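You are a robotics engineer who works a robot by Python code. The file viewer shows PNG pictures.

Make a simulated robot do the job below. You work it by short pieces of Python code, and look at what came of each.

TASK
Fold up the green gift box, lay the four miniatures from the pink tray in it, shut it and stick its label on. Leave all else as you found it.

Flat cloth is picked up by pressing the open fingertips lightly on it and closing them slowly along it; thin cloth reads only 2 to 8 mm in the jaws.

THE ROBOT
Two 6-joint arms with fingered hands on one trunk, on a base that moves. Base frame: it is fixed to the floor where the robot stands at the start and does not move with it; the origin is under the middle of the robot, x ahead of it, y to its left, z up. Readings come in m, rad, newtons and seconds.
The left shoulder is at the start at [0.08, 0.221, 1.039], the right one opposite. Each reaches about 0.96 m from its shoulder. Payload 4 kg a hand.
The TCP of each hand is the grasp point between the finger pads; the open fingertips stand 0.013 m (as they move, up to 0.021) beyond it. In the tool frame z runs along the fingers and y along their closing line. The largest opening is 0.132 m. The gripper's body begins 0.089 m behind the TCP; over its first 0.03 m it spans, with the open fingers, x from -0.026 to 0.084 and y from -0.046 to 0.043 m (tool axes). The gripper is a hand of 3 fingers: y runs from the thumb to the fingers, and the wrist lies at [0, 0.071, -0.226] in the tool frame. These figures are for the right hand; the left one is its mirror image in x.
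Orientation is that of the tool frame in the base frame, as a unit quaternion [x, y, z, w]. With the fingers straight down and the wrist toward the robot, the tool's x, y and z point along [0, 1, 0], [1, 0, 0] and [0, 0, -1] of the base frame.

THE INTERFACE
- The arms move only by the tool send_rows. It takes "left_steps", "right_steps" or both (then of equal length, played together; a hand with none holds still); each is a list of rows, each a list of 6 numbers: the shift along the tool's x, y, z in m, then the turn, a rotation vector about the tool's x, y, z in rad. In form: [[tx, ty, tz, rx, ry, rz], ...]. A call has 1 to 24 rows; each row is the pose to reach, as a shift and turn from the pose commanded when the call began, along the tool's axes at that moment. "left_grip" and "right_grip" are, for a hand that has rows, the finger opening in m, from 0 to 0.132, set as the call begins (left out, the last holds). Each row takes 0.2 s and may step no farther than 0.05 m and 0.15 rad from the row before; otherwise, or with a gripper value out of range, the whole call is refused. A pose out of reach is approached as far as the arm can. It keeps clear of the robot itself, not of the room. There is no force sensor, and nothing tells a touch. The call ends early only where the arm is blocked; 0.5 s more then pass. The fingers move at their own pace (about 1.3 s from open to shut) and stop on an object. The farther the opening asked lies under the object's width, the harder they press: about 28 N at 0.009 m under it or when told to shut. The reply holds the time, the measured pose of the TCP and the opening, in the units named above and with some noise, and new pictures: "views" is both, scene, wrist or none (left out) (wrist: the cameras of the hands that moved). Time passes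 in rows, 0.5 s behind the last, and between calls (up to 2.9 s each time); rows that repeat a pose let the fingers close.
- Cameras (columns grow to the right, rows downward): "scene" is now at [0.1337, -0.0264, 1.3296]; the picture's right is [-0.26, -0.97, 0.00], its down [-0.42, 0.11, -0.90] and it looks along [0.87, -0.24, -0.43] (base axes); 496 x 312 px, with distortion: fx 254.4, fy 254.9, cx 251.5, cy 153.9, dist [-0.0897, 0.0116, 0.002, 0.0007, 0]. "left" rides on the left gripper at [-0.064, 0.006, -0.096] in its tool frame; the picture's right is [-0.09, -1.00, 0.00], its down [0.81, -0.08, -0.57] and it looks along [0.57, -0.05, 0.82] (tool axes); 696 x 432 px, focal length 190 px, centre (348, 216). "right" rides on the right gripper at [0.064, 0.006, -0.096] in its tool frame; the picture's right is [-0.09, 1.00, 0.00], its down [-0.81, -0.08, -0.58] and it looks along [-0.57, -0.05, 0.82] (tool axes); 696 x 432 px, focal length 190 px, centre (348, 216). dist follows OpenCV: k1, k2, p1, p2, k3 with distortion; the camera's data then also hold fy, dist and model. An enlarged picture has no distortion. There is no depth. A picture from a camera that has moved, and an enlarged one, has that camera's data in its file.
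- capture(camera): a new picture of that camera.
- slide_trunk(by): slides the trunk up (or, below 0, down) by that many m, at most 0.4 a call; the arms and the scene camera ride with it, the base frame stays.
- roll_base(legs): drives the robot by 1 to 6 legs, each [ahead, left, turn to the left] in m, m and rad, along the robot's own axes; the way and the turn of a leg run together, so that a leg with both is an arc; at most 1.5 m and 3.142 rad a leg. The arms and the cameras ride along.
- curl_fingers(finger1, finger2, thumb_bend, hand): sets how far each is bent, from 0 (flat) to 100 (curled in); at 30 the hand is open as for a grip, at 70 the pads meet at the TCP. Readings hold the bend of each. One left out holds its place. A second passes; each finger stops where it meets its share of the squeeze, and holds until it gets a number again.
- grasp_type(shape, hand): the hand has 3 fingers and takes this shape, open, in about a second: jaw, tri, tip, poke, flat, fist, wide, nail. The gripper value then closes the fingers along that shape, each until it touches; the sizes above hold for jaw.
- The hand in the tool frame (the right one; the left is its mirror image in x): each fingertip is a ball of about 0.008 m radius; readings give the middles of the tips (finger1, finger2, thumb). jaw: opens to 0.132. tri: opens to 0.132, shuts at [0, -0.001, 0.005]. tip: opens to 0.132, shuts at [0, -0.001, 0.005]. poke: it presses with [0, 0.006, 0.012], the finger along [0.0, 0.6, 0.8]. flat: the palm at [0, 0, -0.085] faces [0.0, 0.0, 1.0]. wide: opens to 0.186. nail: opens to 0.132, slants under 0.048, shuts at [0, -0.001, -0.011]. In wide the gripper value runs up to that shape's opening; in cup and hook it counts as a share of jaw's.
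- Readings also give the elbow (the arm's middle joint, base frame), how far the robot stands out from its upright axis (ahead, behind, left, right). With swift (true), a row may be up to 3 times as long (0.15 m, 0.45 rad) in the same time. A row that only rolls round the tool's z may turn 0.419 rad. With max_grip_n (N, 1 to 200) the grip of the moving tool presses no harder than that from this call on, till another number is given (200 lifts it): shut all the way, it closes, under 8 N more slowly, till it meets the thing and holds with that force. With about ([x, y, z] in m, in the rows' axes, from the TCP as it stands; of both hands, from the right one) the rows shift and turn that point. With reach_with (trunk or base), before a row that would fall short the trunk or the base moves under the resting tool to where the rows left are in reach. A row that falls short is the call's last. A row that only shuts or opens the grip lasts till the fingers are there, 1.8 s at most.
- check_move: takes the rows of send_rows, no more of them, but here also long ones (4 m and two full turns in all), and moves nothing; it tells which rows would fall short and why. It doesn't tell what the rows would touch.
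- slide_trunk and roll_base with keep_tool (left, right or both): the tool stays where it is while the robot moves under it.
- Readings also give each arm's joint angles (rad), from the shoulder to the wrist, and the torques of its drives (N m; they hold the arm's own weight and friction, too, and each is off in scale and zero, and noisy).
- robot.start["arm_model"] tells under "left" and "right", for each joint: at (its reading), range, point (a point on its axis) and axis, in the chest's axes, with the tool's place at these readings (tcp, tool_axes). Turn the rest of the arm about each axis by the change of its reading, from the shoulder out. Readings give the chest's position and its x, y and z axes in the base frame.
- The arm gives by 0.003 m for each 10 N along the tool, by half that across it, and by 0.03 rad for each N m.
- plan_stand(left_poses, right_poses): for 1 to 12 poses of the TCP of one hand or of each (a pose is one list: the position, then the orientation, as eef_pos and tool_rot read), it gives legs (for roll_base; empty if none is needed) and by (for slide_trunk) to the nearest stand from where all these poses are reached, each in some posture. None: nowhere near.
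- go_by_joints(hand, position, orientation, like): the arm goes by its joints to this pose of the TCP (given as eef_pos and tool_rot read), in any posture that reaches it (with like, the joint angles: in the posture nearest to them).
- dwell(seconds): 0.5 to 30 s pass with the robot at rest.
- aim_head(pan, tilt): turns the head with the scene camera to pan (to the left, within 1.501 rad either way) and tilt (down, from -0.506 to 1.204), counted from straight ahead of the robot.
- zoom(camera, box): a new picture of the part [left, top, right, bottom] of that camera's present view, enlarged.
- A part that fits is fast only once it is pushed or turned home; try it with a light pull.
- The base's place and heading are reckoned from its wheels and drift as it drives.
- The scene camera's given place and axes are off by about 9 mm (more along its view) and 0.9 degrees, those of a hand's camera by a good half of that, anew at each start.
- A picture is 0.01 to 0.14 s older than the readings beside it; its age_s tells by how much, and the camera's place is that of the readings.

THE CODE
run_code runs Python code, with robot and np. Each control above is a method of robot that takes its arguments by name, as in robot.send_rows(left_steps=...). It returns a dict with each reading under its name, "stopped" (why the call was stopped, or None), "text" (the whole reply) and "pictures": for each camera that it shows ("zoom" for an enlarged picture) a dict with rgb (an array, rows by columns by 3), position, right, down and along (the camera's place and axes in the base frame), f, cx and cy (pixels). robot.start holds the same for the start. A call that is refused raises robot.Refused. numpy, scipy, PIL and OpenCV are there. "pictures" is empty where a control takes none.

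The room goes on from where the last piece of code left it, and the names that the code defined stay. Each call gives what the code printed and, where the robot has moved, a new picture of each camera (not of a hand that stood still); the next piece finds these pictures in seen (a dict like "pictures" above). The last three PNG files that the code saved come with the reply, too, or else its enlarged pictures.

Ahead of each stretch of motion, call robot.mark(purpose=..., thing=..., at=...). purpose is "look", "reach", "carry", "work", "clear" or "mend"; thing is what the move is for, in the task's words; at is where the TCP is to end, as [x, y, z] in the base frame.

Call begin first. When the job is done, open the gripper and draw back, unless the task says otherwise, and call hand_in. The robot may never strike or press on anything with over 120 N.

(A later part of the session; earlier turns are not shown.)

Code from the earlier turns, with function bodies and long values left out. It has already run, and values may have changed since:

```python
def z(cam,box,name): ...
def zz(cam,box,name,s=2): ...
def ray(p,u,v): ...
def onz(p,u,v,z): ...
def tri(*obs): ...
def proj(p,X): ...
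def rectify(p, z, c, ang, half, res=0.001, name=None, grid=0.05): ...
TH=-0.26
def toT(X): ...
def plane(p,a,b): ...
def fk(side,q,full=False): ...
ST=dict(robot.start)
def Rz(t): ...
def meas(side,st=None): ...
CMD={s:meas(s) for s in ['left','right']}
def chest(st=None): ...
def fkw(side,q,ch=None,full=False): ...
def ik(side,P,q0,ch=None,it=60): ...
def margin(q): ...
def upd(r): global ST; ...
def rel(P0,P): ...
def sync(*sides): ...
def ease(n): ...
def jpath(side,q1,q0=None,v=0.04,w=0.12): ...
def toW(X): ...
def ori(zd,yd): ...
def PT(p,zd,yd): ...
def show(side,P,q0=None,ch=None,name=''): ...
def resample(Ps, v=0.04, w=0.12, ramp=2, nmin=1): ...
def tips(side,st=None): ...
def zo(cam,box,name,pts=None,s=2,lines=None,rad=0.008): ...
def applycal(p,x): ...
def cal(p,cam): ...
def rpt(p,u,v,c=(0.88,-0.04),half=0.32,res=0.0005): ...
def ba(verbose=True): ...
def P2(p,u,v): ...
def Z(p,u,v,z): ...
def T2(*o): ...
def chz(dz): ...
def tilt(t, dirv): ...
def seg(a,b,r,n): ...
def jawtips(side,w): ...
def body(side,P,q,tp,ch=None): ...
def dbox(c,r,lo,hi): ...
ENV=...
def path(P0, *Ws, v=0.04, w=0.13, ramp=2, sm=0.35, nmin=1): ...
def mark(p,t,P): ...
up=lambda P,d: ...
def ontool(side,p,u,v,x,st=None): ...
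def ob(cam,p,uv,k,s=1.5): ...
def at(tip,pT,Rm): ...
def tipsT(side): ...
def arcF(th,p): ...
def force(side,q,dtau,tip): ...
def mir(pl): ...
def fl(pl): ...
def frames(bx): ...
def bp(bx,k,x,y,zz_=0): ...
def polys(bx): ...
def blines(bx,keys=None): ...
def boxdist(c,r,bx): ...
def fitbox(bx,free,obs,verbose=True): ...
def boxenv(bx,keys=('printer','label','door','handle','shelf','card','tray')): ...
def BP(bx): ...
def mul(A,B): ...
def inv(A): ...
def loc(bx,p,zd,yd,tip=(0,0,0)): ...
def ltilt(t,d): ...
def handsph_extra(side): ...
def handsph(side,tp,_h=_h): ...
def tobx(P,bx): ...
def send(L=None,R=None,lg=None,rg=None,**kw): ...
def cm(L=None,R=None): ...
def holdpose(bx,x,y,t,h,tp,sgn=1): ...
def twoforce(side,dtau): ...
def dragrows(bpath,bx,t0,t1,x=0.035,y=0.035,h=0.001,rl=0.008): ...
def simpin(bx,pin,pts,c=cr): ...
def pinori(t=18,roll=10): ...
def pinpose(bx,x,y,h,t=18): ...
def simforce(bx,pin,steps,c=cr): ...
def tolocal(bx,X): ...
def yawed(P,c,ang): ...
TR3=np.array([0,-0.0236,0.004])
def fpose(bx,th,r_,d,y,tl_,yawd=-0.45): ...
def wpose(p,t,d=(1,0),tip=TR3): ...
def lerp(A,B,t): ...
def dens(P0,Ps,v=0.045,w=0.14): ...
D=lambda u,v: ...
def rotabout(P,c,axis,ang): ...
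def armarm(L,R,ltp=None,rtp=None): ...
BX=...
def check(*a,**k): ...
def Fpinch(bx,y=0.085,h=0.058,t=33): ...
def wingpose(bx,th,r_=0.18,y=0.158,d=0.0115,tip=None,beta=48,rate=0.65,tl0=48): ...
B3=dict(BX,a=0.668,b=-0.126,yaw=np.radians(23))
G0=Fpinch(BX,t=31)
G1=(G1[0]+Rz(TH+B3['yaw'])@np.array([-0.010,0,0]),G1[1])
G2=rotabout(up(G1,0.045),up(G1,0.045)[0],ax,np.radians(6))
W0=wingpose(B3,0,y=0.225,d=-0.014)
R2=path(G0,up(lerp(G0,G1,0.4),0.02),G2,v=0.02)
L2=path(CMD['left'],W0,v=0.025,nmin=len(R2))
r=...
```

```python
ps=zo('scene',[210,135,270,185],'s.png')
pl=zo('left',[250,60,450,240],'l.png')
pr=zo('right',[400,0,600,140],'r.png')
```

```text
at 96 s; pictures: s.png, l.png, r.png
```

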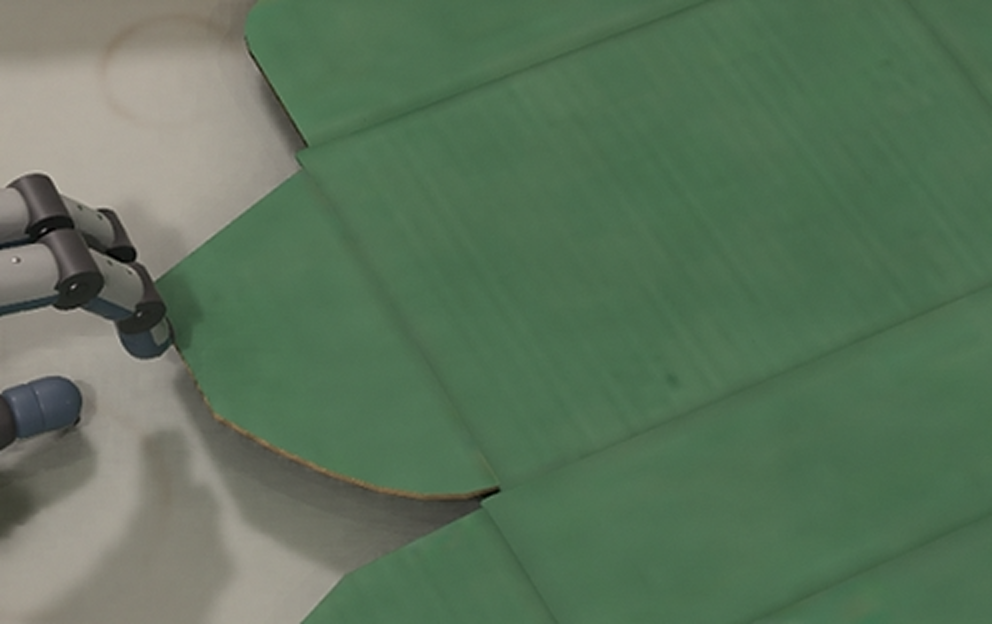

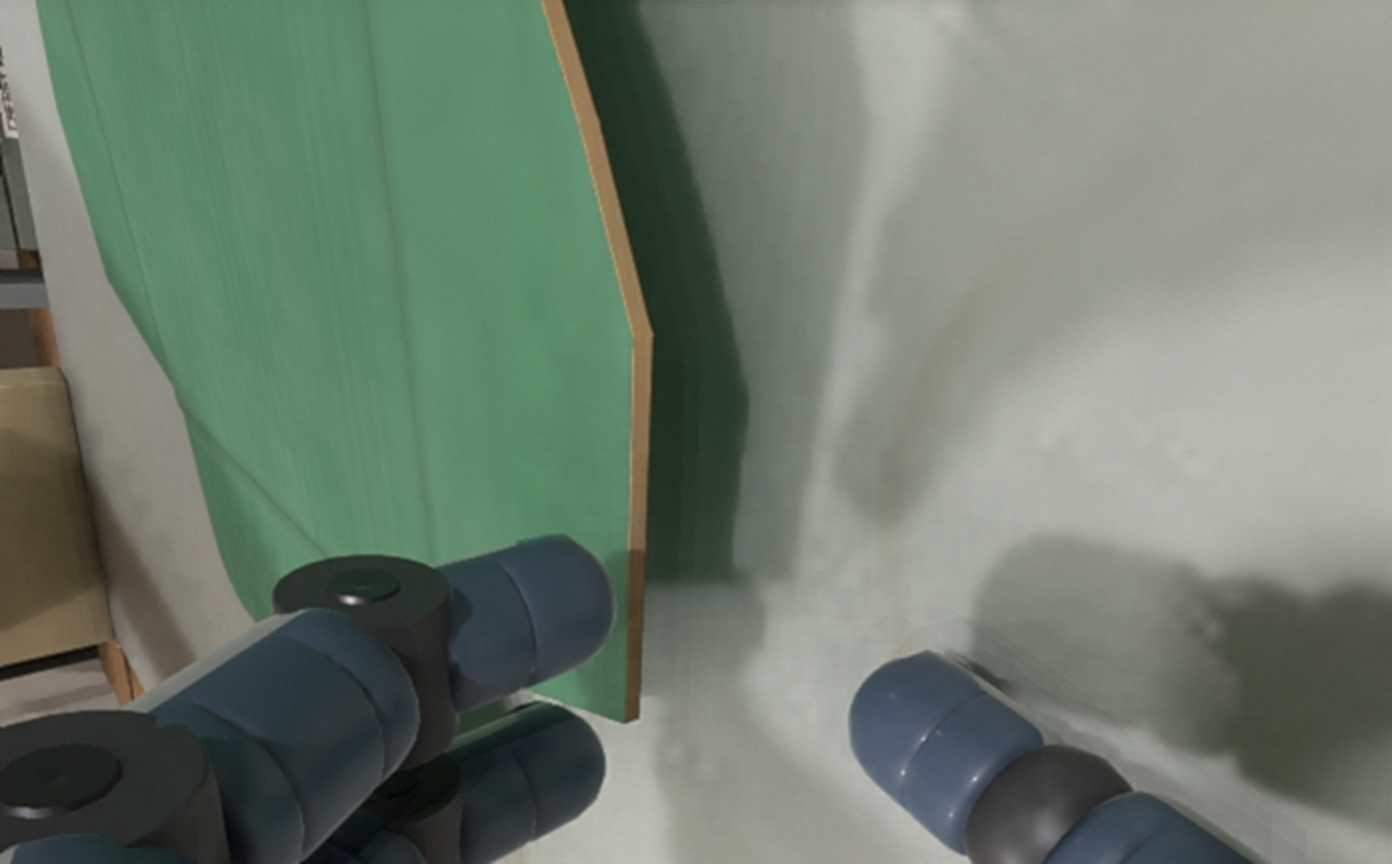

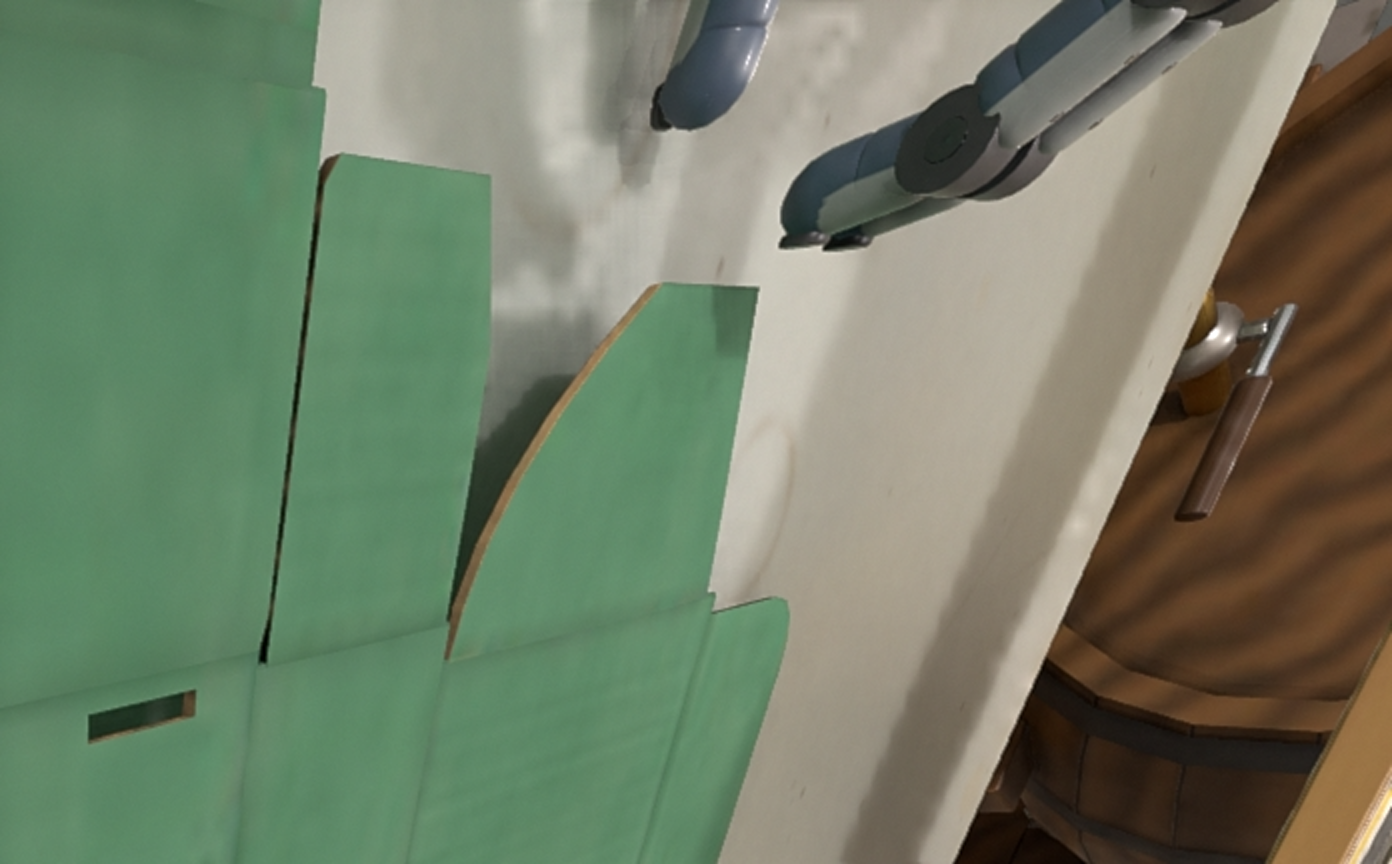

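```python
c1=T2((ps,214,412),(pl,634,335),(pr,661,283));c2=T2((ps,150,290),(pl,625,722),(pr,759,289))
print(c1,c2,tolocal(B3,c1[0]),tolocal(B3,c2[0]))
print([tolocal(B3,x) for x in tipsT('left')])
pf=zo('scene',[190,110,350,250],'s.png')
Bl=dict(B3,roll=0.08,pitch=0.05,z=0.875)
Bl=fitbox(Bl,['a','b','z','yaw','roll','pitch'],[(ps,(214,412),'wL',(0.219,0.179)),(pl,(634,335),'wL',(0.219,0.179)),(pr,(661,283),'wL',(0.219,0.179)),(pl,(625,722),'wL',(0.278,0.179)),(pr,(759,289),'wL',(0.278,0.179)),(pf,(221,441),'Li',(0.0735,0.283)),(pf,(303,599),'Li',(-0.0735,0.283)),(pf,(877,303),'Ri',(-0.0735,-0.283)),(pf,(769,191),'Ri',(0.0735,-0.283)),(pr,(262,662),'base',(0.0805,0.121)),(pf,(563,88),'wR',(0.278,-0.179))])
p=zo('scene',[190,110,350,250],'s.png',lines=blines(Bl))
```

```text
(array([0.8007, 0.1286, 0.8818]), array([0.001 , 0.0004, 0.0008])) (array([0.8522, 0.1496, 0.8787]), array([0.0014, 0.0013, 0.0006])) [0.2216 0.1825 0.0284] [0.2773 0.1817 0.0253]
[array([0.2491, 0.193 , 0.0484]), array([0.2731, 0.1934, 0.0477]), array([0.2614, 0.2257, 0.0143])]
{'a': 0.6656, 'b': -0.1232, 'yaw': 0.3953, 'z': 0.884, 'F': 87.0349, 'eFL': -11.3091, 'eFR': -6.9098, 'roll': 0.0674, 'pitch': 0.0625} res mm [ 3.3  1.  -1.  -3.1 -0.9  0.9 -0.  -1.1  0.3  0.4  0.4 -2.4 -3.1  2.2 -2.4  0.2 -1.  -1.7  1.5 -1.4 -1.1 -0.4]
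at 96 s; pictures: s.png
```

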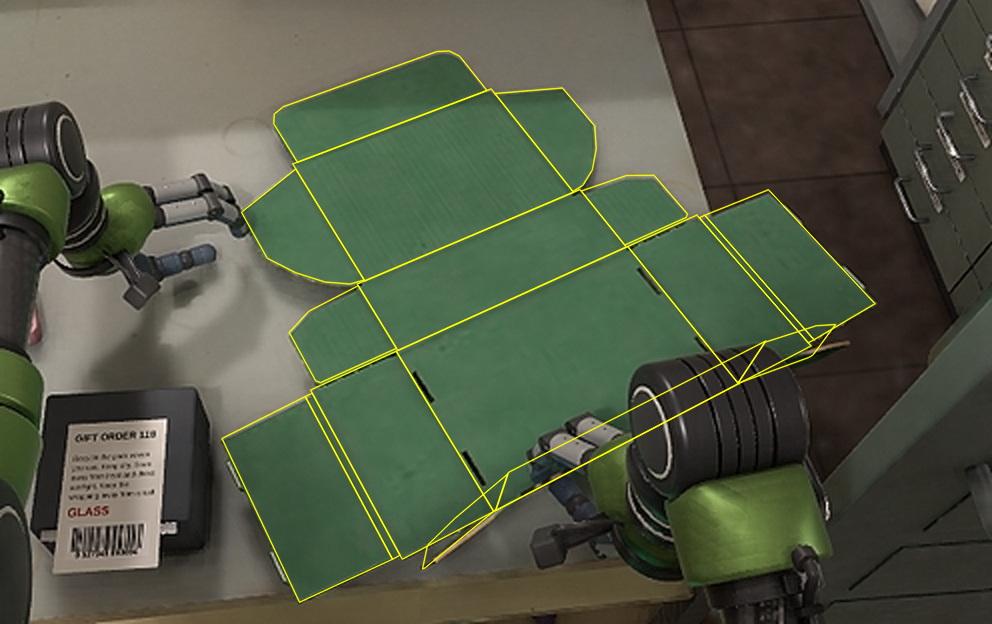

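```python
B3=dict(B3,a=0.668,b=-0.1235,yaw=np.radians(22.7))
Wa=wingpose(B3,0,y=0.20,d=-0.0085,r_=0.174,tip=TR3);Wb=wingpose(B3,0,y=0.163,d=-0.0085,r_=0.174,tip=TR3);Wc=wingpose(B3,0,y=0.160,d=-0.013,r_=0.174,tip=TR3)
L=path(CMD['left'],Wa,Wb,Wc,v=0.02,sm=0.3)
Rd=path(G2,G1,v=0.018)
R=[G2]*(len(L)-1)+Rd
Q=check(L,R)
if cm(L,R):
    mark('reach','green gift box (lid wing)',Wc)
    r=send(L,R)
    print([tolocal(B3,x) for x in tipsT('left')])
    p=zo('scene',[190,110,350,250],'s.png',lines=blines(B3))
```

```text
left n 6 ikerr 0.0000 marg 0.67 step 0.05 qend [-0.1   0.54  0.    0.79  0.13 -1.27 -1.1 ] {'table': (0.003, 3), 'printer': (0.058, 0)}
right n 10 ikerr 0.0000 marg 0.08 step 0.05 qend [-0.22 -0.39  0.    2.05 -0.02 -1.77 -0.19] {'table': (0.047, 9)}
arm-arm 0.230 row 9
CM: every row is in reach
left T [0.8466 0.1092 0.8882] err [ 0.5901 -1.284   1.5884] rot [-0.0069 -0.0022  0.0026] w 0.0297 q [-0.103  0.532  0.     0.812  0.134 -1.274 -1.105]
right T [ 0.5448 -0.0873  0.9151] err [-0.895  -1.7084  0.4647] rot [ 0.0006 -0.0039 -0.0022] w 0.0 q [-0.208 -0.396  0.     2.059 -0.021 -1.761 -0.199]
[array([0.243 , 0.1266, 0.0492]), array([0.267 , 0.1272, 0.0485]), array([0.2551, 0.1594, 0.0151])]
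at 98 s; pictures: scene, right, left, s.png
```

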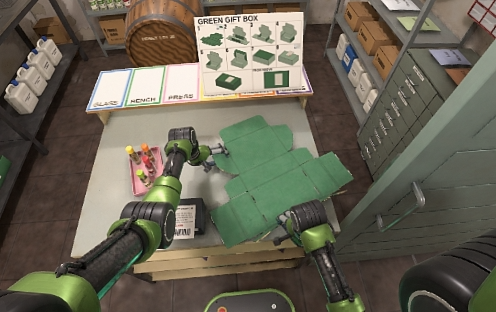

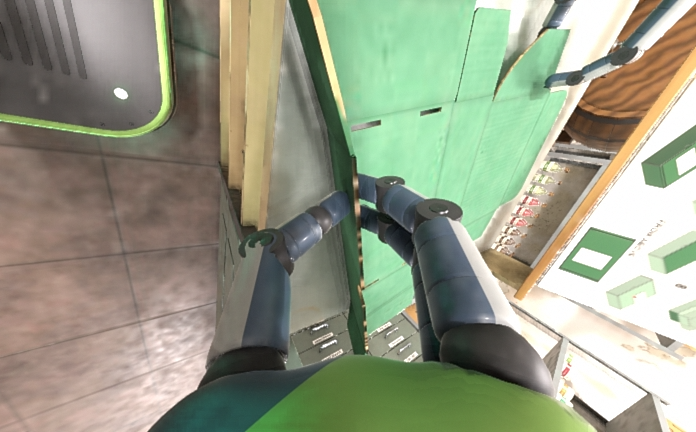

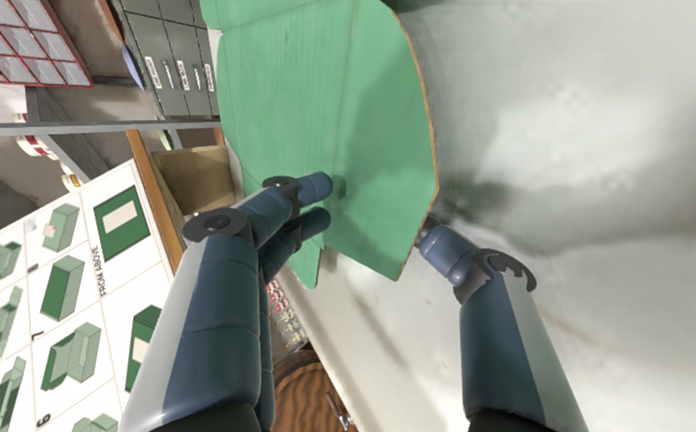

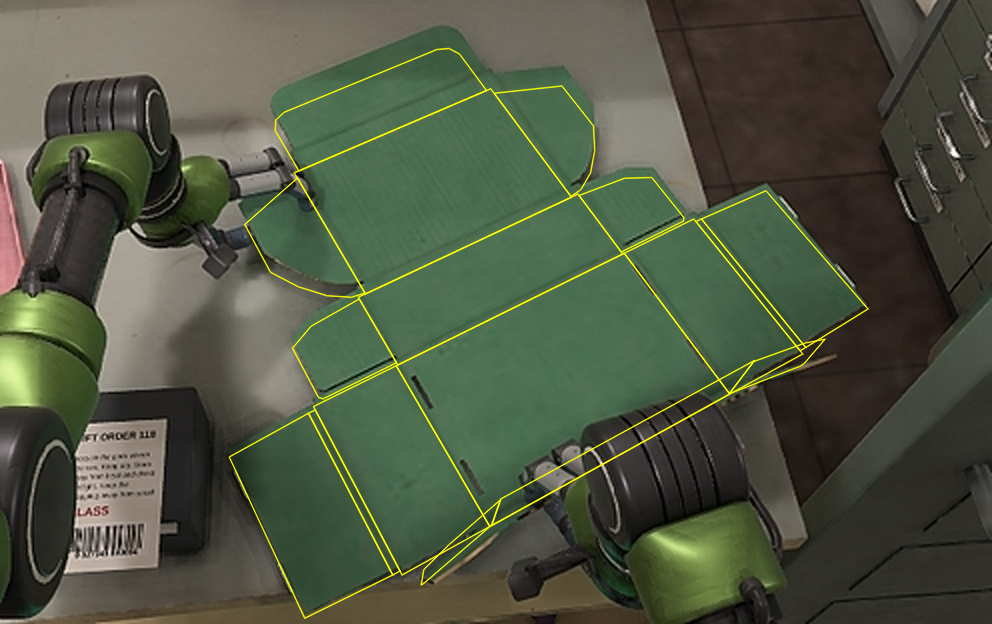

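```python
tp9=jawtips('right',0.09)
for sgn in (-1,1):
  for t in (20,26,32):
    H=holdpose(B3,-0.012,0.0,t,0.008,tp9,sgn)
    q=show('right',H,ST['right_joint angles'],name=f's{sgn} t{t}')
    c,r_=body('right',H,q,tp9)
    print('   ',[(th,{k:round(float(v.min()),3) for k,v in boxdist(c,r_,dict(B3,B=th)).items() if k in('F','lid','tuck','B') and v.min()<0.04}) for th in (90,100,110,120)],{k:round(float(dbox(c,r_,*ENV[k]).min()),3) for k in ('door','handle')})
```

```text
s-1 t20 right q [ 0.14 -0.06  0.    1.61  0.72 -1.65  0.92] err 0.0000 marg 0.36 elbow [ 0.268 -0.165  1.132] wrist [ 0.606 -0.215  1.089]
    [(90, {'F': 0.022}), (100, {'F': 0.022, 'lid': 0.022}), (110, {'F': 0.022, 'lid': -0.005, 'tuck': 0.021}), (120, {'F': 0.022, 'lid': -0.012, 'tuck': -0.03})] {'door': 0.061, 'handle': 0.121}
s-1 t26 right q [ 0.18 -0.11  0.    1.64  0.76 -1.59  0.81] err 0.0000 marg 0.42 elbow [ 0.249 -0.162  1.132] wrist [ 0.584 -0.223  1.081]
    [(90, {'F': 0.013}), (100, {'F': 0.013, 'lid': 0.036}), (110, {'F': 0.013, 'lid': 0.008}), (120, {'F': 0.013, 'lid': -0.021, 'tuck': -0.007})] {'door': 0.05, 'handle': 0.115}
s-1 t32 right q [ 0.21 -0.15  0.    1.65  0.81 -1.53  0.69] err 0.0000 marg 0.48 elbow [ 0.233 -0.158  1.132] wrist [ 0.563 -0.23   1.07 ]
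    [(90, {'F': 0.005}), (100, {'F': 0.005}), (110, {'F': 0.005, 'lid': 0.02}), (120, {'F': 0.005, 'lid': -0.009, 'tuck': 0.016})] {'door': 0.044, 'handle': 0.109}
s1 t20 right q [-0.19 -0.18  0.    1.73 -0.63 -1.17 -1.5 ] err 0.0000 marg 0.84 elbow [ 0.224 -0.168  1.133] wrist [ 0.559 -0.103  1.089]
    [(90, {'F': 0.013}), (100, {'F': 0.013}), (110, {'F': 0.013, 'lid': 0.02, 'tuck': 0.035}), (120, {'F': 0.013, 'lid': -0.013, 'tuck': -0.017})] {'door': 0.149, 'handle': 0.202}
s1 t26 right q [-0.17 -0.23  0.    1.75 -0.63 -1.05 -1.43] err 0.0000 marg 0.81 elbow [ 0.203 -0.171  1.135] wrist [ 0.538 -0.114  1.081]
    [(90, {'F': 0.013}), (100, {'F': 0.013}), (110, {'F': 0.013, 'lid': 0.036}), (120, {'F': 0.013, 'lid': 0.002, 'tuck': 0.007})] {'door': 0.144, 'handle': 0.199}
s1 t32 right q [-0.15 -0.28  0.    1.76 -0.64 -0.93 -1.35] err 0.0000 marg 0.80 elbow [ 0.185 -0.172  1.138] wrist [ 0.519 -0.124  1.07 ]
    [(90, {'F': 0.005}), (100, {'F': 0.005}), (110, {'F': 0.005}), (120, {'F': 0.005, 'lid': 0.016, 'tuck': 0.025})] {'door': 0.136, 'handle': 0.197}
at 98 s; pictures: none, as the robot has not moved
```

```python
def lmove(bx,P,d): return (P[0]+Rz(TH+bx['yaw'])@np.array(d,float),P[1])
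for sgn,t,x0 in ((1,24,-0.012),(-1,27,-0.012)):
    H=holdpose(B3,x0,0.0,t,0.008,tp9,sgn)
    U1=lmove(B3,G1,(0.0,0,0.040))
    Ha=lmove(B3,H,(-0.03,0,0.085))
    R=path(U1,lmove(B3,lerp(U1,Ha,0.45),(0,0,0.012)),Ha,H,w=0.14)
    Q=check(None,[U1]+R,rtp=tp9,boxf=dict(B3,F=80))
    L=[wingpose(B3,th,r_=0.174,tip=TR3) for th in np.arange(10,113,6)]
    Q2=check(L,[H],rtp=tp9,q0={'right':Q['right'],'left':ST['left_joint angles']},boxf=lambda i:dict(B3,B=10+6*i))
    Hb=lmove(B3,H,(-0.22,0,0.10))
    R=path(H,Ha,Hb)
    Q3=check([L[-1]],R,rtp=tp9,q0=Q2,boxf=dict(B3,B=112))
    L=[wingpose(B3,th,r_=0.174,d=0.0015,tip=(0,0,0.004)) for th in np.arange(112,158,6)]
    Q4=check(L,[Hb],ltp=jawtips('left',0.003),rtp=tp9,q0=Q3,boxf=lambda i:dict(B3,B=112+6*i))
    print()
```

```text
right n 16 ikerr 0.0000 marg 0.12 step 0.14 qend [-0.18 -0.21  0.    1.75 -0.63 -1.09 -1.46] {'table': (0.002, 15)}
   box {'base': (-0.002, 15, 7), 'F': (-0.001, 7, 23)}
arm-arm 0.221 row 5
left n 18 ikerr 0.0000 marg 0.48 step 0.20 qend [-0.67 -0.35  0.    2.08 -0.69 -0.73 -1.61] {'table': (0.014, 0)}
   box {'lid': (0.016, 0, 15), 'wL': (-0.002, 0, 21)}
right n 1 ikerr 0.0000 marg 0.82 step 0.00 qend [-0.18 -0.21  0.    1.75 -0.63 -1.09 -1.46] {'table': (0.002, 0)}
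   box {'base': (-0.002, 0, 7), 'F': (0.015, 17, 29)}
arm-arm 0.058 row 17
left n 1 ikerr 0.0000 marg 0.48 step 0.00 qend [-0.67 -0.35  0.    2.08 -0.69 -0.73 -1.61] {}
   box {'wL': (0.002, 8, 23)}
right n 9 ikerr 0.0000 marg 0.19 step 0.14 qend [ 0.34 -0.81  0.    2.38 -0.31 -0.88 -2.04] {'table': (0.015, 0)}
   box {'base': (0.01, 0, 7), 'F': (0.008, 3, 7)}
arm-arm 0.063 row 0
left n 8 ikerr 0.0000 marg 0.49 step 0.21 qend [-1.24 -0.36  0.    1.65 -1.72 -1.12 -0.73] {'table': (0.059, 7)}
   box {'F': (0.019, 7, 15), 'eFL': (-0.007, 7, 5), 'wL': (-0.005, 7, 15)}
right n 1 ikerr 0.0000 marg 0.19 step 0.00 qend [ 0.34 -0.81  0.    2.38 -0.31 -0.88 -2.04] {}
   box {}
arm-arm 0.137 row 7

right n 16 ikerr 0.0000 marg 0.03 step 0.13 qend [ 0.18 -0.12  0.    1.64  0.77 -1.58  0.79] {'table': (0.002, 15), 'door': (0.041, 12)}
   box {'base': (-0.002, 15, 15), 'F': (-0.002, 7, 23)}
arm-arm 0.224 row 0
left n 18 ikerr 0.0000 marg 0.48 step 0.20 qend [-0.67 -0.35  0.    2.08 -0.69 -0.73 -1.61] {'table': (0.014, 0)}
   box {'lid': (0.016, 0, 15), 'wL': (-0.002, 0, 21)}
right n 1 ikerr 0.0000 marg 0.43 step 0.00 qend [ 0.18 -0.12  0.    1.64  0.77 -1.58  0.79] {'table': (0.002, 0), 'door': (0.049, 0)}
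   box {'base': (-0.002, 0, 15), 'F': (0.012, 0, 9), 'lid': (0.004, 17, 29)}
arm-arm 0.105 row 17
left n 1 ikerr 0.0000 marg 0.48 step 0.00 qend [-0.67 -0.35  0.    2.08 -0.69 -0.73 -1.61] {}
   box {'wL': (0.002, 8, 23)}
right n 9 ikerr 0.0705 marg 0.00 step 0.15 qend [ 0.87 -0.51  0.    2.25  0.68 -2.01  0.39] {'table': (0.015, 0), 'door': (0.025, 3)}
   box {'base': (0.01, 0, 15), 'F': (0.008, 3, 15), 'lid': (0.002, 1, 29), 'tuck': (0.006, 2, 29)}
arm-arm 0.088 row 2
left n 8 ikerr 0.0000 marg 0.49 step 0.21 qend [-1.24 -0.36  0.    1.65 -1.72 -1.12 -0.73] {'table': (0.059, 7)}
   box {'F': (0.019, 7, 15), 'eFL': (-0.007, 7, 5), 'wL': (-0.005, 7, 15)}
right n 1 ikerr 0.0705 marg 0.00 step 0.00 qend [ 0.87 -0.51  0.    2.25  0.68 -2.01  0.39] {}
   box {}
arm-arm 0.122 row 7
at 98 s; pictures: none, as the robot has not moved
```

```python
H=holdpose(B3,-0.012,-0.005,24,0.008,tp9,1)
U1=lmove(B3,G1,(0.004,0,0.045))
Ha=lmove(B3,H,(-0.025,0,0.085))
Hp=lmove(B3,H,(0,0,-0.009))
Ra=[G1,G1]+path(G1,U1,v=0.03,ramp=1)
Rb=path(U1,lmove(B3,lerp(U1,Ha,0.4),(0.004,0,0.016)),lerp(Ha,lmove(B3,Ha,(0.01,0,0)),1),lmove(B3,H,(0,0,0.012)),w=0.14)+[lmove(B3,H,(0,0,0.002)),Hp]
Q=check(None,Ra+Rb,rtp=tp9,boxf=dict(B3,F=84))
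for d in [(-0.21,0.03,0.12),(-0.2,0.05,0.16),(-0.18,0.03,0.2)]:
    show('right',lmove(B3,H,d),Q['right'])
ok=cm(None,Ra+Rb)
if ok:
    mark('clear','green gift box (front wall)',U1)
    r=send(R=Ra,rg=0.04,max_grip_n=200)
    mark('reach','green gift box (hold its floor)',Hp)
    t0=np.array(ST['right_joint torques'])
    r=send(R=Rb,rg=0.09)
    print([tolocal(B3,x) for x in tipsT('right')],ST['right_joint torques'])
    p=zo('scene',[190,110,350,250],'s.png',lines=blines(B3))
```

```text
right n 22 ikerr 0.0000 marg 0.10 step 0.14 qend [-0.16 -0.21  0.    1.71 -0.63 -1.06 -1.45] {'table': (-0.007, 21)}
   box {'base': (-0.009, 21, 7), 'F': (0.002, 11, 23)}
arm-arm 0.220 row 8
 right q [ 0.06 -0.84  0.    2.44 -0.49 -1.02 -1.74] err 0.0000 marg 0.12 elbow [-0.001 -0.146  1.229] wrist [ 0.342 -0.169  1.204]
 right q [-0.18 -0.83  0.    2.56 -0.58 -1.25 -1.58] err 0.0000 marg 0.01 elbow [ 0.005 -0.207  1.227] wrist [ 0.343 -0.146  1.244]
 right q [-0.05 -0.71  0.    2.57 -0.49 -1.36 -1.79] err 0.0413 marg 0.00 elbow [ 0.035 -0.173  1.2  ] wrist [ 0.373 -0.157  1.259]
CM: every row is in reach
right T [ 0.5502 -0.0863  0.9615] err [ 0.7362 -2.2503  1.8647] rot [-0.0006 -0.0053 -0.0026] w 0.0392 q [-0.213 -0.38   0.     2.183 -0.023 -1.901 -0.197]
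right T [ 0.6556 -0.135   0.8698] err [ 0.9714 -0.4276  4.6951] rot [-0.0057 -0.0077  0.0048] w 0.0895 q [-0.155 -0.215  0.     1.731 -0.632 -1.052 -1.463]
[array([-0.0252,  0.0472,  0.0097]), array([-0.003 ,  0.0477,  0.0189]), array([-0.0139, -0.0592,  0.0104])] [0.23, 2.4, 0.26, 3.77, 0.13, -0.35, -0.14]
at 104 s; pictures: scene, right, s.png
```

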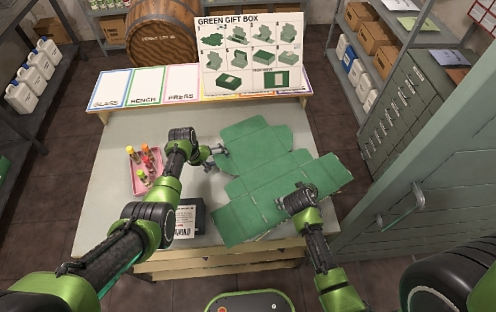

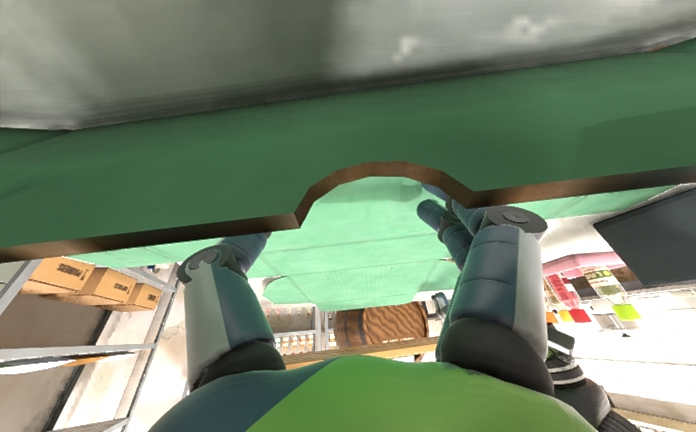

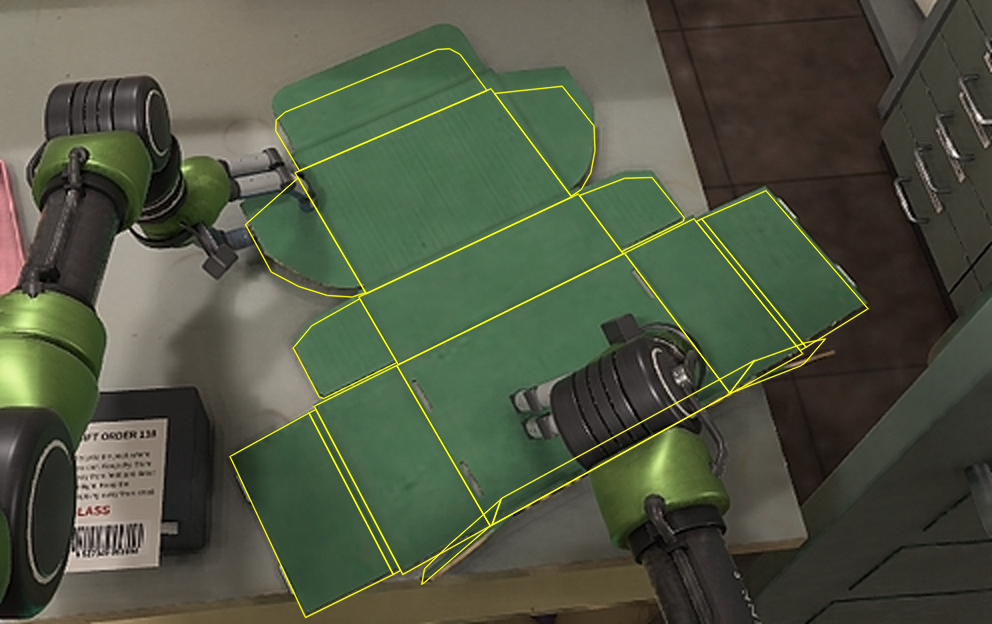

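```python
Hp2=lmove(B3,H,(0,0,-0.014))
Ld=[CMD['left']]+[wingpose(B3,th,r_=0.174,y=0.156,tip=TR3) for th in np.arange(12,86,2)]
L=resample(Ld,v=0.03,w=0.12)
Q=check(L,[Hp2],boxf=None)
if cm(L,[Hp2]):
    mark('work','green gift box (fold up back wall)',L[-1])
    r=send(L,[Hp2])
    print([tolocal(B3,x) for x in tipsT('left')],ST['left_joint torques'],ST['right_joint torques'])
    p=zo('scene',[170,70,370,250],'s.png',lines=blines(dict(B3,B=84)))
```

```text
left n 15 ikerr 0.0000 marg 0.58 step 0.11 qend [-0.35 -0.11  0.    1.99 -0.1  -0.95 -2.03] {'table': (0.007, 0)}
right n 1 ikerr 0.0000 marg 0.88 step 0.04 qend [-0.16 -0.2   0.    1.69 -0.63 -1.04 -1.45] {'table': (-0.005, 0)}
arm-arm 0.118 row 14
CM: every row is in reach
left T [0.6842 0.0557 1.0337] err [-2.9243  0.4808  4.3796] rot [-0.0089 -0.0018 -0.0012] w 0.029 q [-0.353 -0.12   0.     2.005 -0.103 -0.951 -2.023]
right T [ 0.6559 -0.1347  0.8696] err [ 1.2099 -0.1572  9.4951] rot [-0.0071 -0.0096  0.0024] w 0.0895 q [-0.157 -0.209  0.     1.724 -0.635 -1.052 -1.459]
[array([0.0598, 0.1631, 0.1701]), array([0.0624, 0.1456, 0.1863]), array([0.1079, 0.1572, 0.1762])] [-0.54, 6.56, 0.14, 8.65, 0.49, 0.75, 0.03] [-0.43, -0.52, -0.15, -0.21, 0.51, -0.89, -0.31]
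at 108 s; pictures: scene, left, s.png
```

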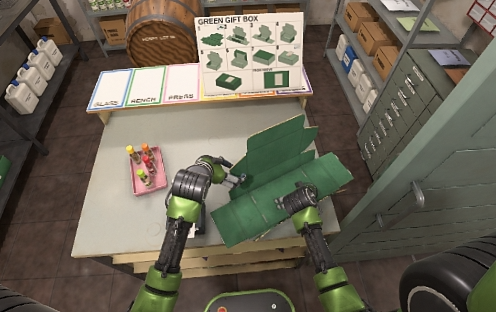

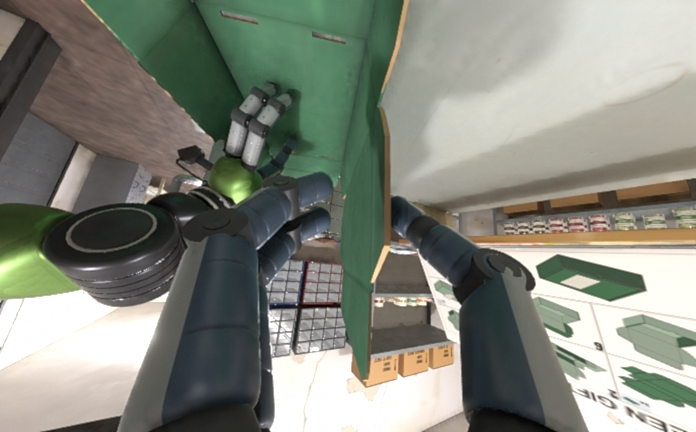

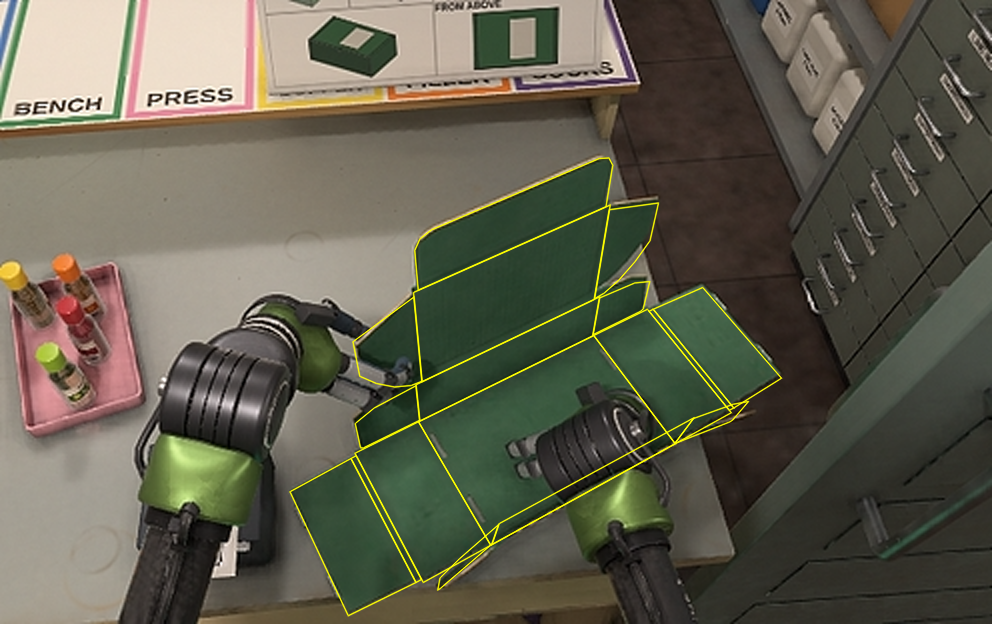

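```python
Bn=dict(B3,B=82,lid=3,wL=2)
pl=zo('left',[200,0,560,400],'l.png',lines=blines(Bn,['B','lid','wL','tuck','eBL']))
ps=zo('scene',[230,105,320,200],'s.png',lines=blines(Bn,['B','lid','wL','tuck','eBL','wR','eBR']))
```

```text
at 108 s; pictures: l.png, s.png
```

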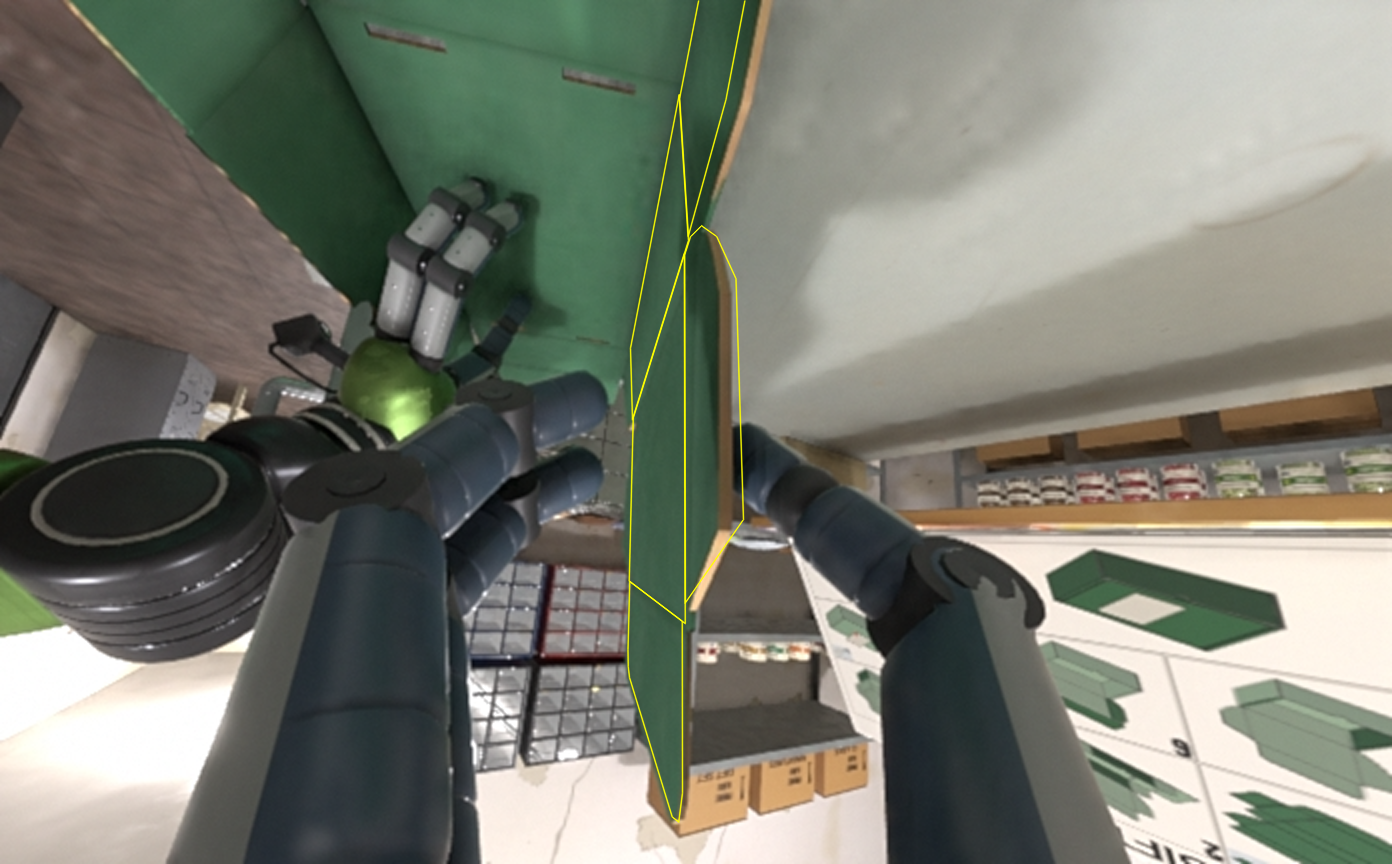

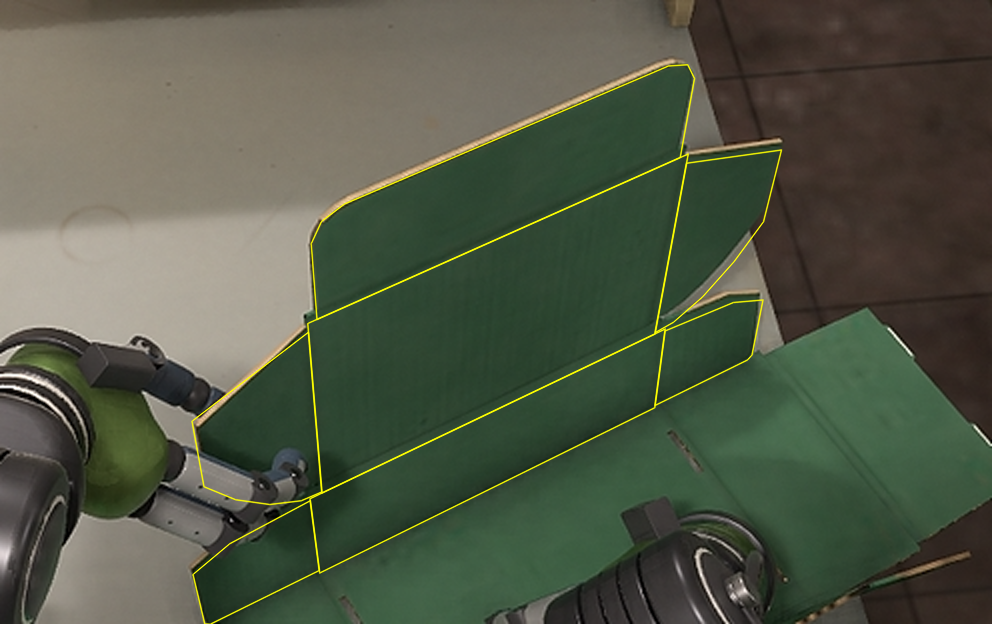

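```python
def wp2(th,s,r_=0.174): 
    return wingpose(B3,th,r_=r_,y=0.156,d=0.0115*(1-s)+0.0015*s,tip=np.array(TR3)*(1-s)+np.array([0,0,0.004])*s)
La=[wp2(th,s) for th,s in zip([86,89,93,97,101,104,106],[0.1,0.3,0.5,0.7,0.85,1,1])]
Q=check(La,[Hp2],boxf=lambda i:dict(B3,B=[86,89,93,97,101,104,106][i]-4,lid=6))
Ha=lmove(B3,H,(-0.035,0.005,0.092));Hb=lmove(B3,H,(-0.215,0.03,0.115))
Rw=path(Hp2,Ha,Hb,v=0.04,sm=0.25)
q=Q['right'];al=[]
for P in Rw:
    q,e=ik('right',P,q);c,r_=body('right',P,q,tp9);a=100
    for th in range(100,158,2):
        d=boxdist(c,r_,dict(B3,B=th-4,lid=7))
        if min(d[k].min() for k in ('lid','tuck','wL','wR','B'))<0.014: break
        a=th
    al.append(a)
print(al)
ths=[];t=106
for a in al+[156]*12:
    t=min(max(t,a),t+7,153);ths.append(t)
    if t>=153 and len(ths)>=len(al): break
print(ths)
Lb=[wp2(th,1,r_=0.171) for th in ths]
Q2=check(Lb,Rw,ltp=jawtips('left',0.003),rtp=tp9,q0=Q,boxf=lambda i:dict(B3,B=ths[min(i,len(ths)-1)]))
cm(La+Lb,[Hp2]*len(La)+Rw)
```

```text
left n 7 ikerr 0.0000 marg 0.50 step 0.09 qend [-0.54 -0.27  0.    2.06 -0.44 -0.75 -1.84] {}
   box {'wL': (0.001, 0, 23)}
right n 1 ikerr 0.0000 marg 0.88 step 0.04 qend [-0.16 -0.2   0.    1.69 -0.63 -1.04 -1.45] {'table': (-0.005, 0)}
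   box {'base': (-0.01, 0, 23), 'F': (0.007, 6, 24)}
arm-arm 0.075 row 6
[114, 114, 112, 114, 118, 130, 138, 144, 150, 152]
[113, 114, 114, 114, 118, 125, 132, 139, 146, 152, 153]
left n 11 ikerr 0.0000 marg 0.51 step 0.24 qend [-1.2  -0.36  0.    1.65 -1.71 -1.08 -0.73] {}
   box {'F': (0.017, 10, 15), 'eFL': (-0.007, 10, 5), 'wL': (-0.005, 10, 15)}
right n 10 ikerr 0.0000 marg 0.14 step 0.13 qend [ 0.1  -0.84  0.    2.43 -0.48 -0.99 -1.76] {'table': (-0.0, 0)}
   box {'base': (-0.005, 0, 7), 'F': (0.012, 0, 1), 'lid': (0.019, 1, 31), 'tuck': (0.016, 2, 31)}
arm-arm 0.072 row 0
CM: every row is in reach
at 108 s; pictures: scene
```

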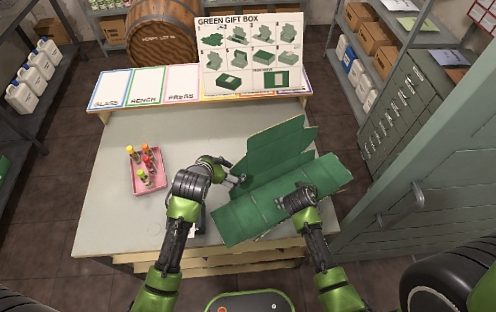

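```python
La=[wp2(th,s,r_=0.176) for th,s in zip([86,89,93,97,101,105,108,110],[0.1,0.3,0.5,0.7,0.85,1,1,1])]
mark('work','green gift box (fold up back wall)',La[-1])
r=send(La,lg=0.0,max_grip_n=15)
print(ST['left_fingertips'],[tolocal(B3,x) for x in tipsT('left')],ST['left_joint torques'])
Bn=dict(B3,B=107,lid=5,wL=2)
pl=zo('left',[200,0,560,400],'l.png',lines=blines(Bn,['B','lid','wL','tuck','eBL']))
p=zo('scene',[170,70,370,250],'s.png',lines=blines(Bn))
```

```text
left T [0.6241 0.0322 1.0243] err [-2.0895  1.2182  2.1078] rot [-0.012  -0.0049 -0.006 ] w 0.0087 q [-0.604 -0.318  0.     2.084 -0.569 -0.724 -1.724]
[[-0.0114, 0.0016, 0.0032], [0.0112, -0.0002, 0.0032], [-0.0007, -0.0153, 0.0015]] [array([0.0203, 0.1668, 0.1607]), array([0.0186, 0.1502, 0.1761]), array([0.0348, 0.1601, 0.1729])] [-0.44, 3.65, 0.1, 8.72, 0.26, 1.18, 0.14]
at 110 s; pictures: scene, left, l.png, s.png
```

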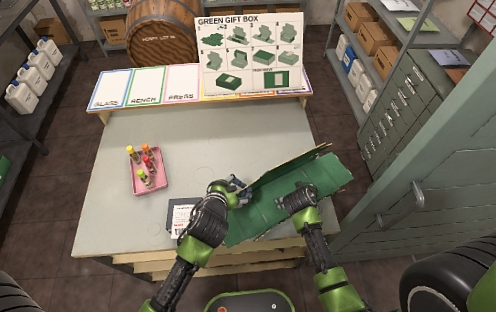

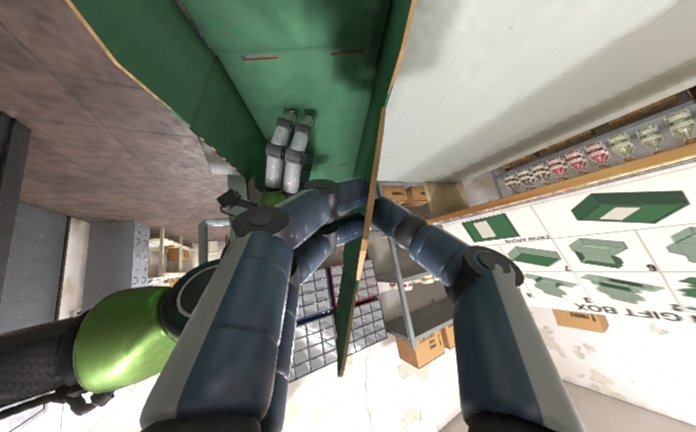

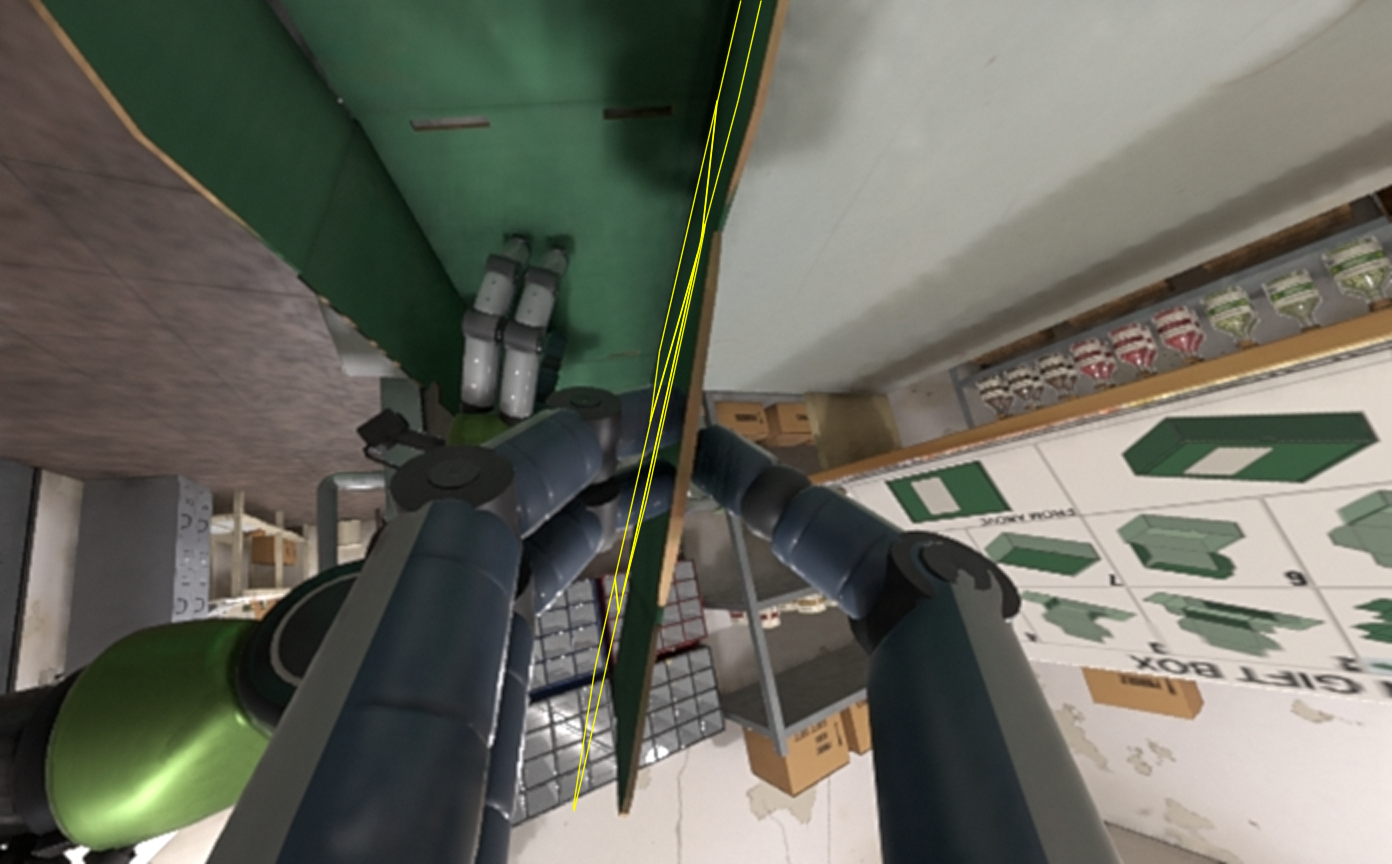

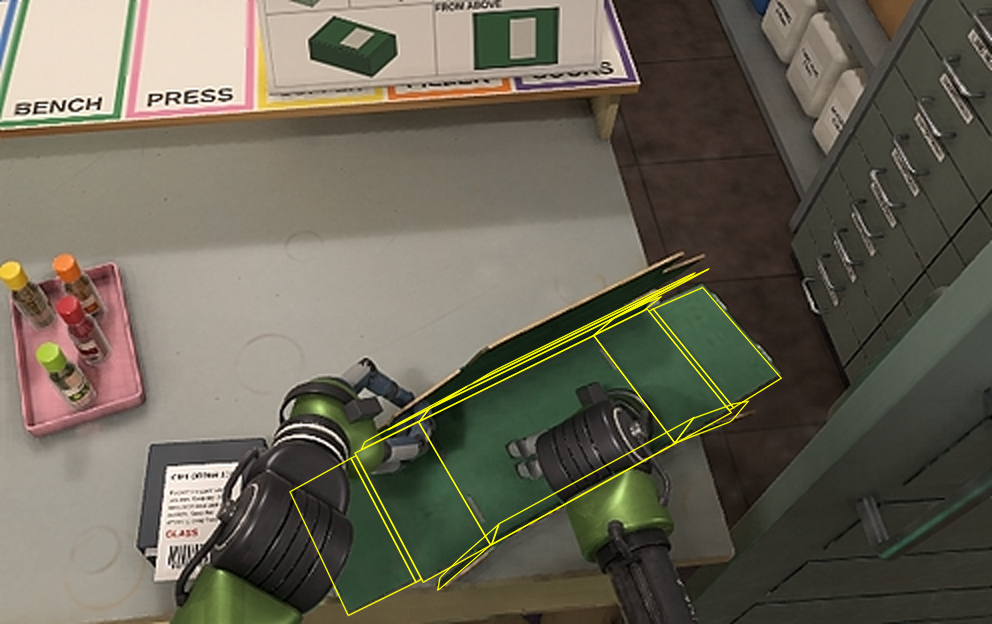

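```python
ths=[114,117,117,118,122,128,135,142,148,153,155]
Lb=[wp2(th,1,r_=0.172) for th in ths]
if cm(Lb,Rw):
    mark('work','green gift box (crease back wall)',Lb[-1])
    r=send(Lb,Rw)
    print(ST['left_fingertips'],[tolocal(B3,x) for x in tipsT('left')],ST['left_joint torques'])
    Bn=dict(B3,B=150,lid=3,wL=2)
    pl=zo('left',[100,0,660,432],'l.png',lines=blines(Bn,['B','lid','wL','tuck','eBL','F']))
    p=zo('scene',[170,110,370,290],'s.png',lines=blines(Bn))
```

```text
CM: every row is in reach
left T [ 0.5335 -0.0062  0.934 ] err [-2.4486  0.582   4.353 ] rot [-0.0066 -0.0061  0.0001] w 0.0081 q [-1.248 -0.353  0.     1.627 -1.735 -1.138 -0.712]
right T [ 0.4446 -0.1913  0.9892] err [-0.1139 -1.4736  0.0951] rot [ 0.0004 -0.0053  0.0042] w 0.0917 q [ 0.124 -0.852  0.     2.429 -0.457 -0.965 -1.785]
[[-0.0114, 0.0016, 0.0032], [0.0122, 0.0011, 0.0042], [0.0001, -0.0157, 0.0009]] [array([-0.0732,  0.1664,  0.0721]), array([-0.083 ,  0.1483,  0.0837]), array([-0.0668,  0.1596,  0.0908])] [-0.84, 0.45, 0.2, 6.04, -0.03, 0.1, -0.16]
at 113 s; pictures: scene, right, left, l.png, s.png
```

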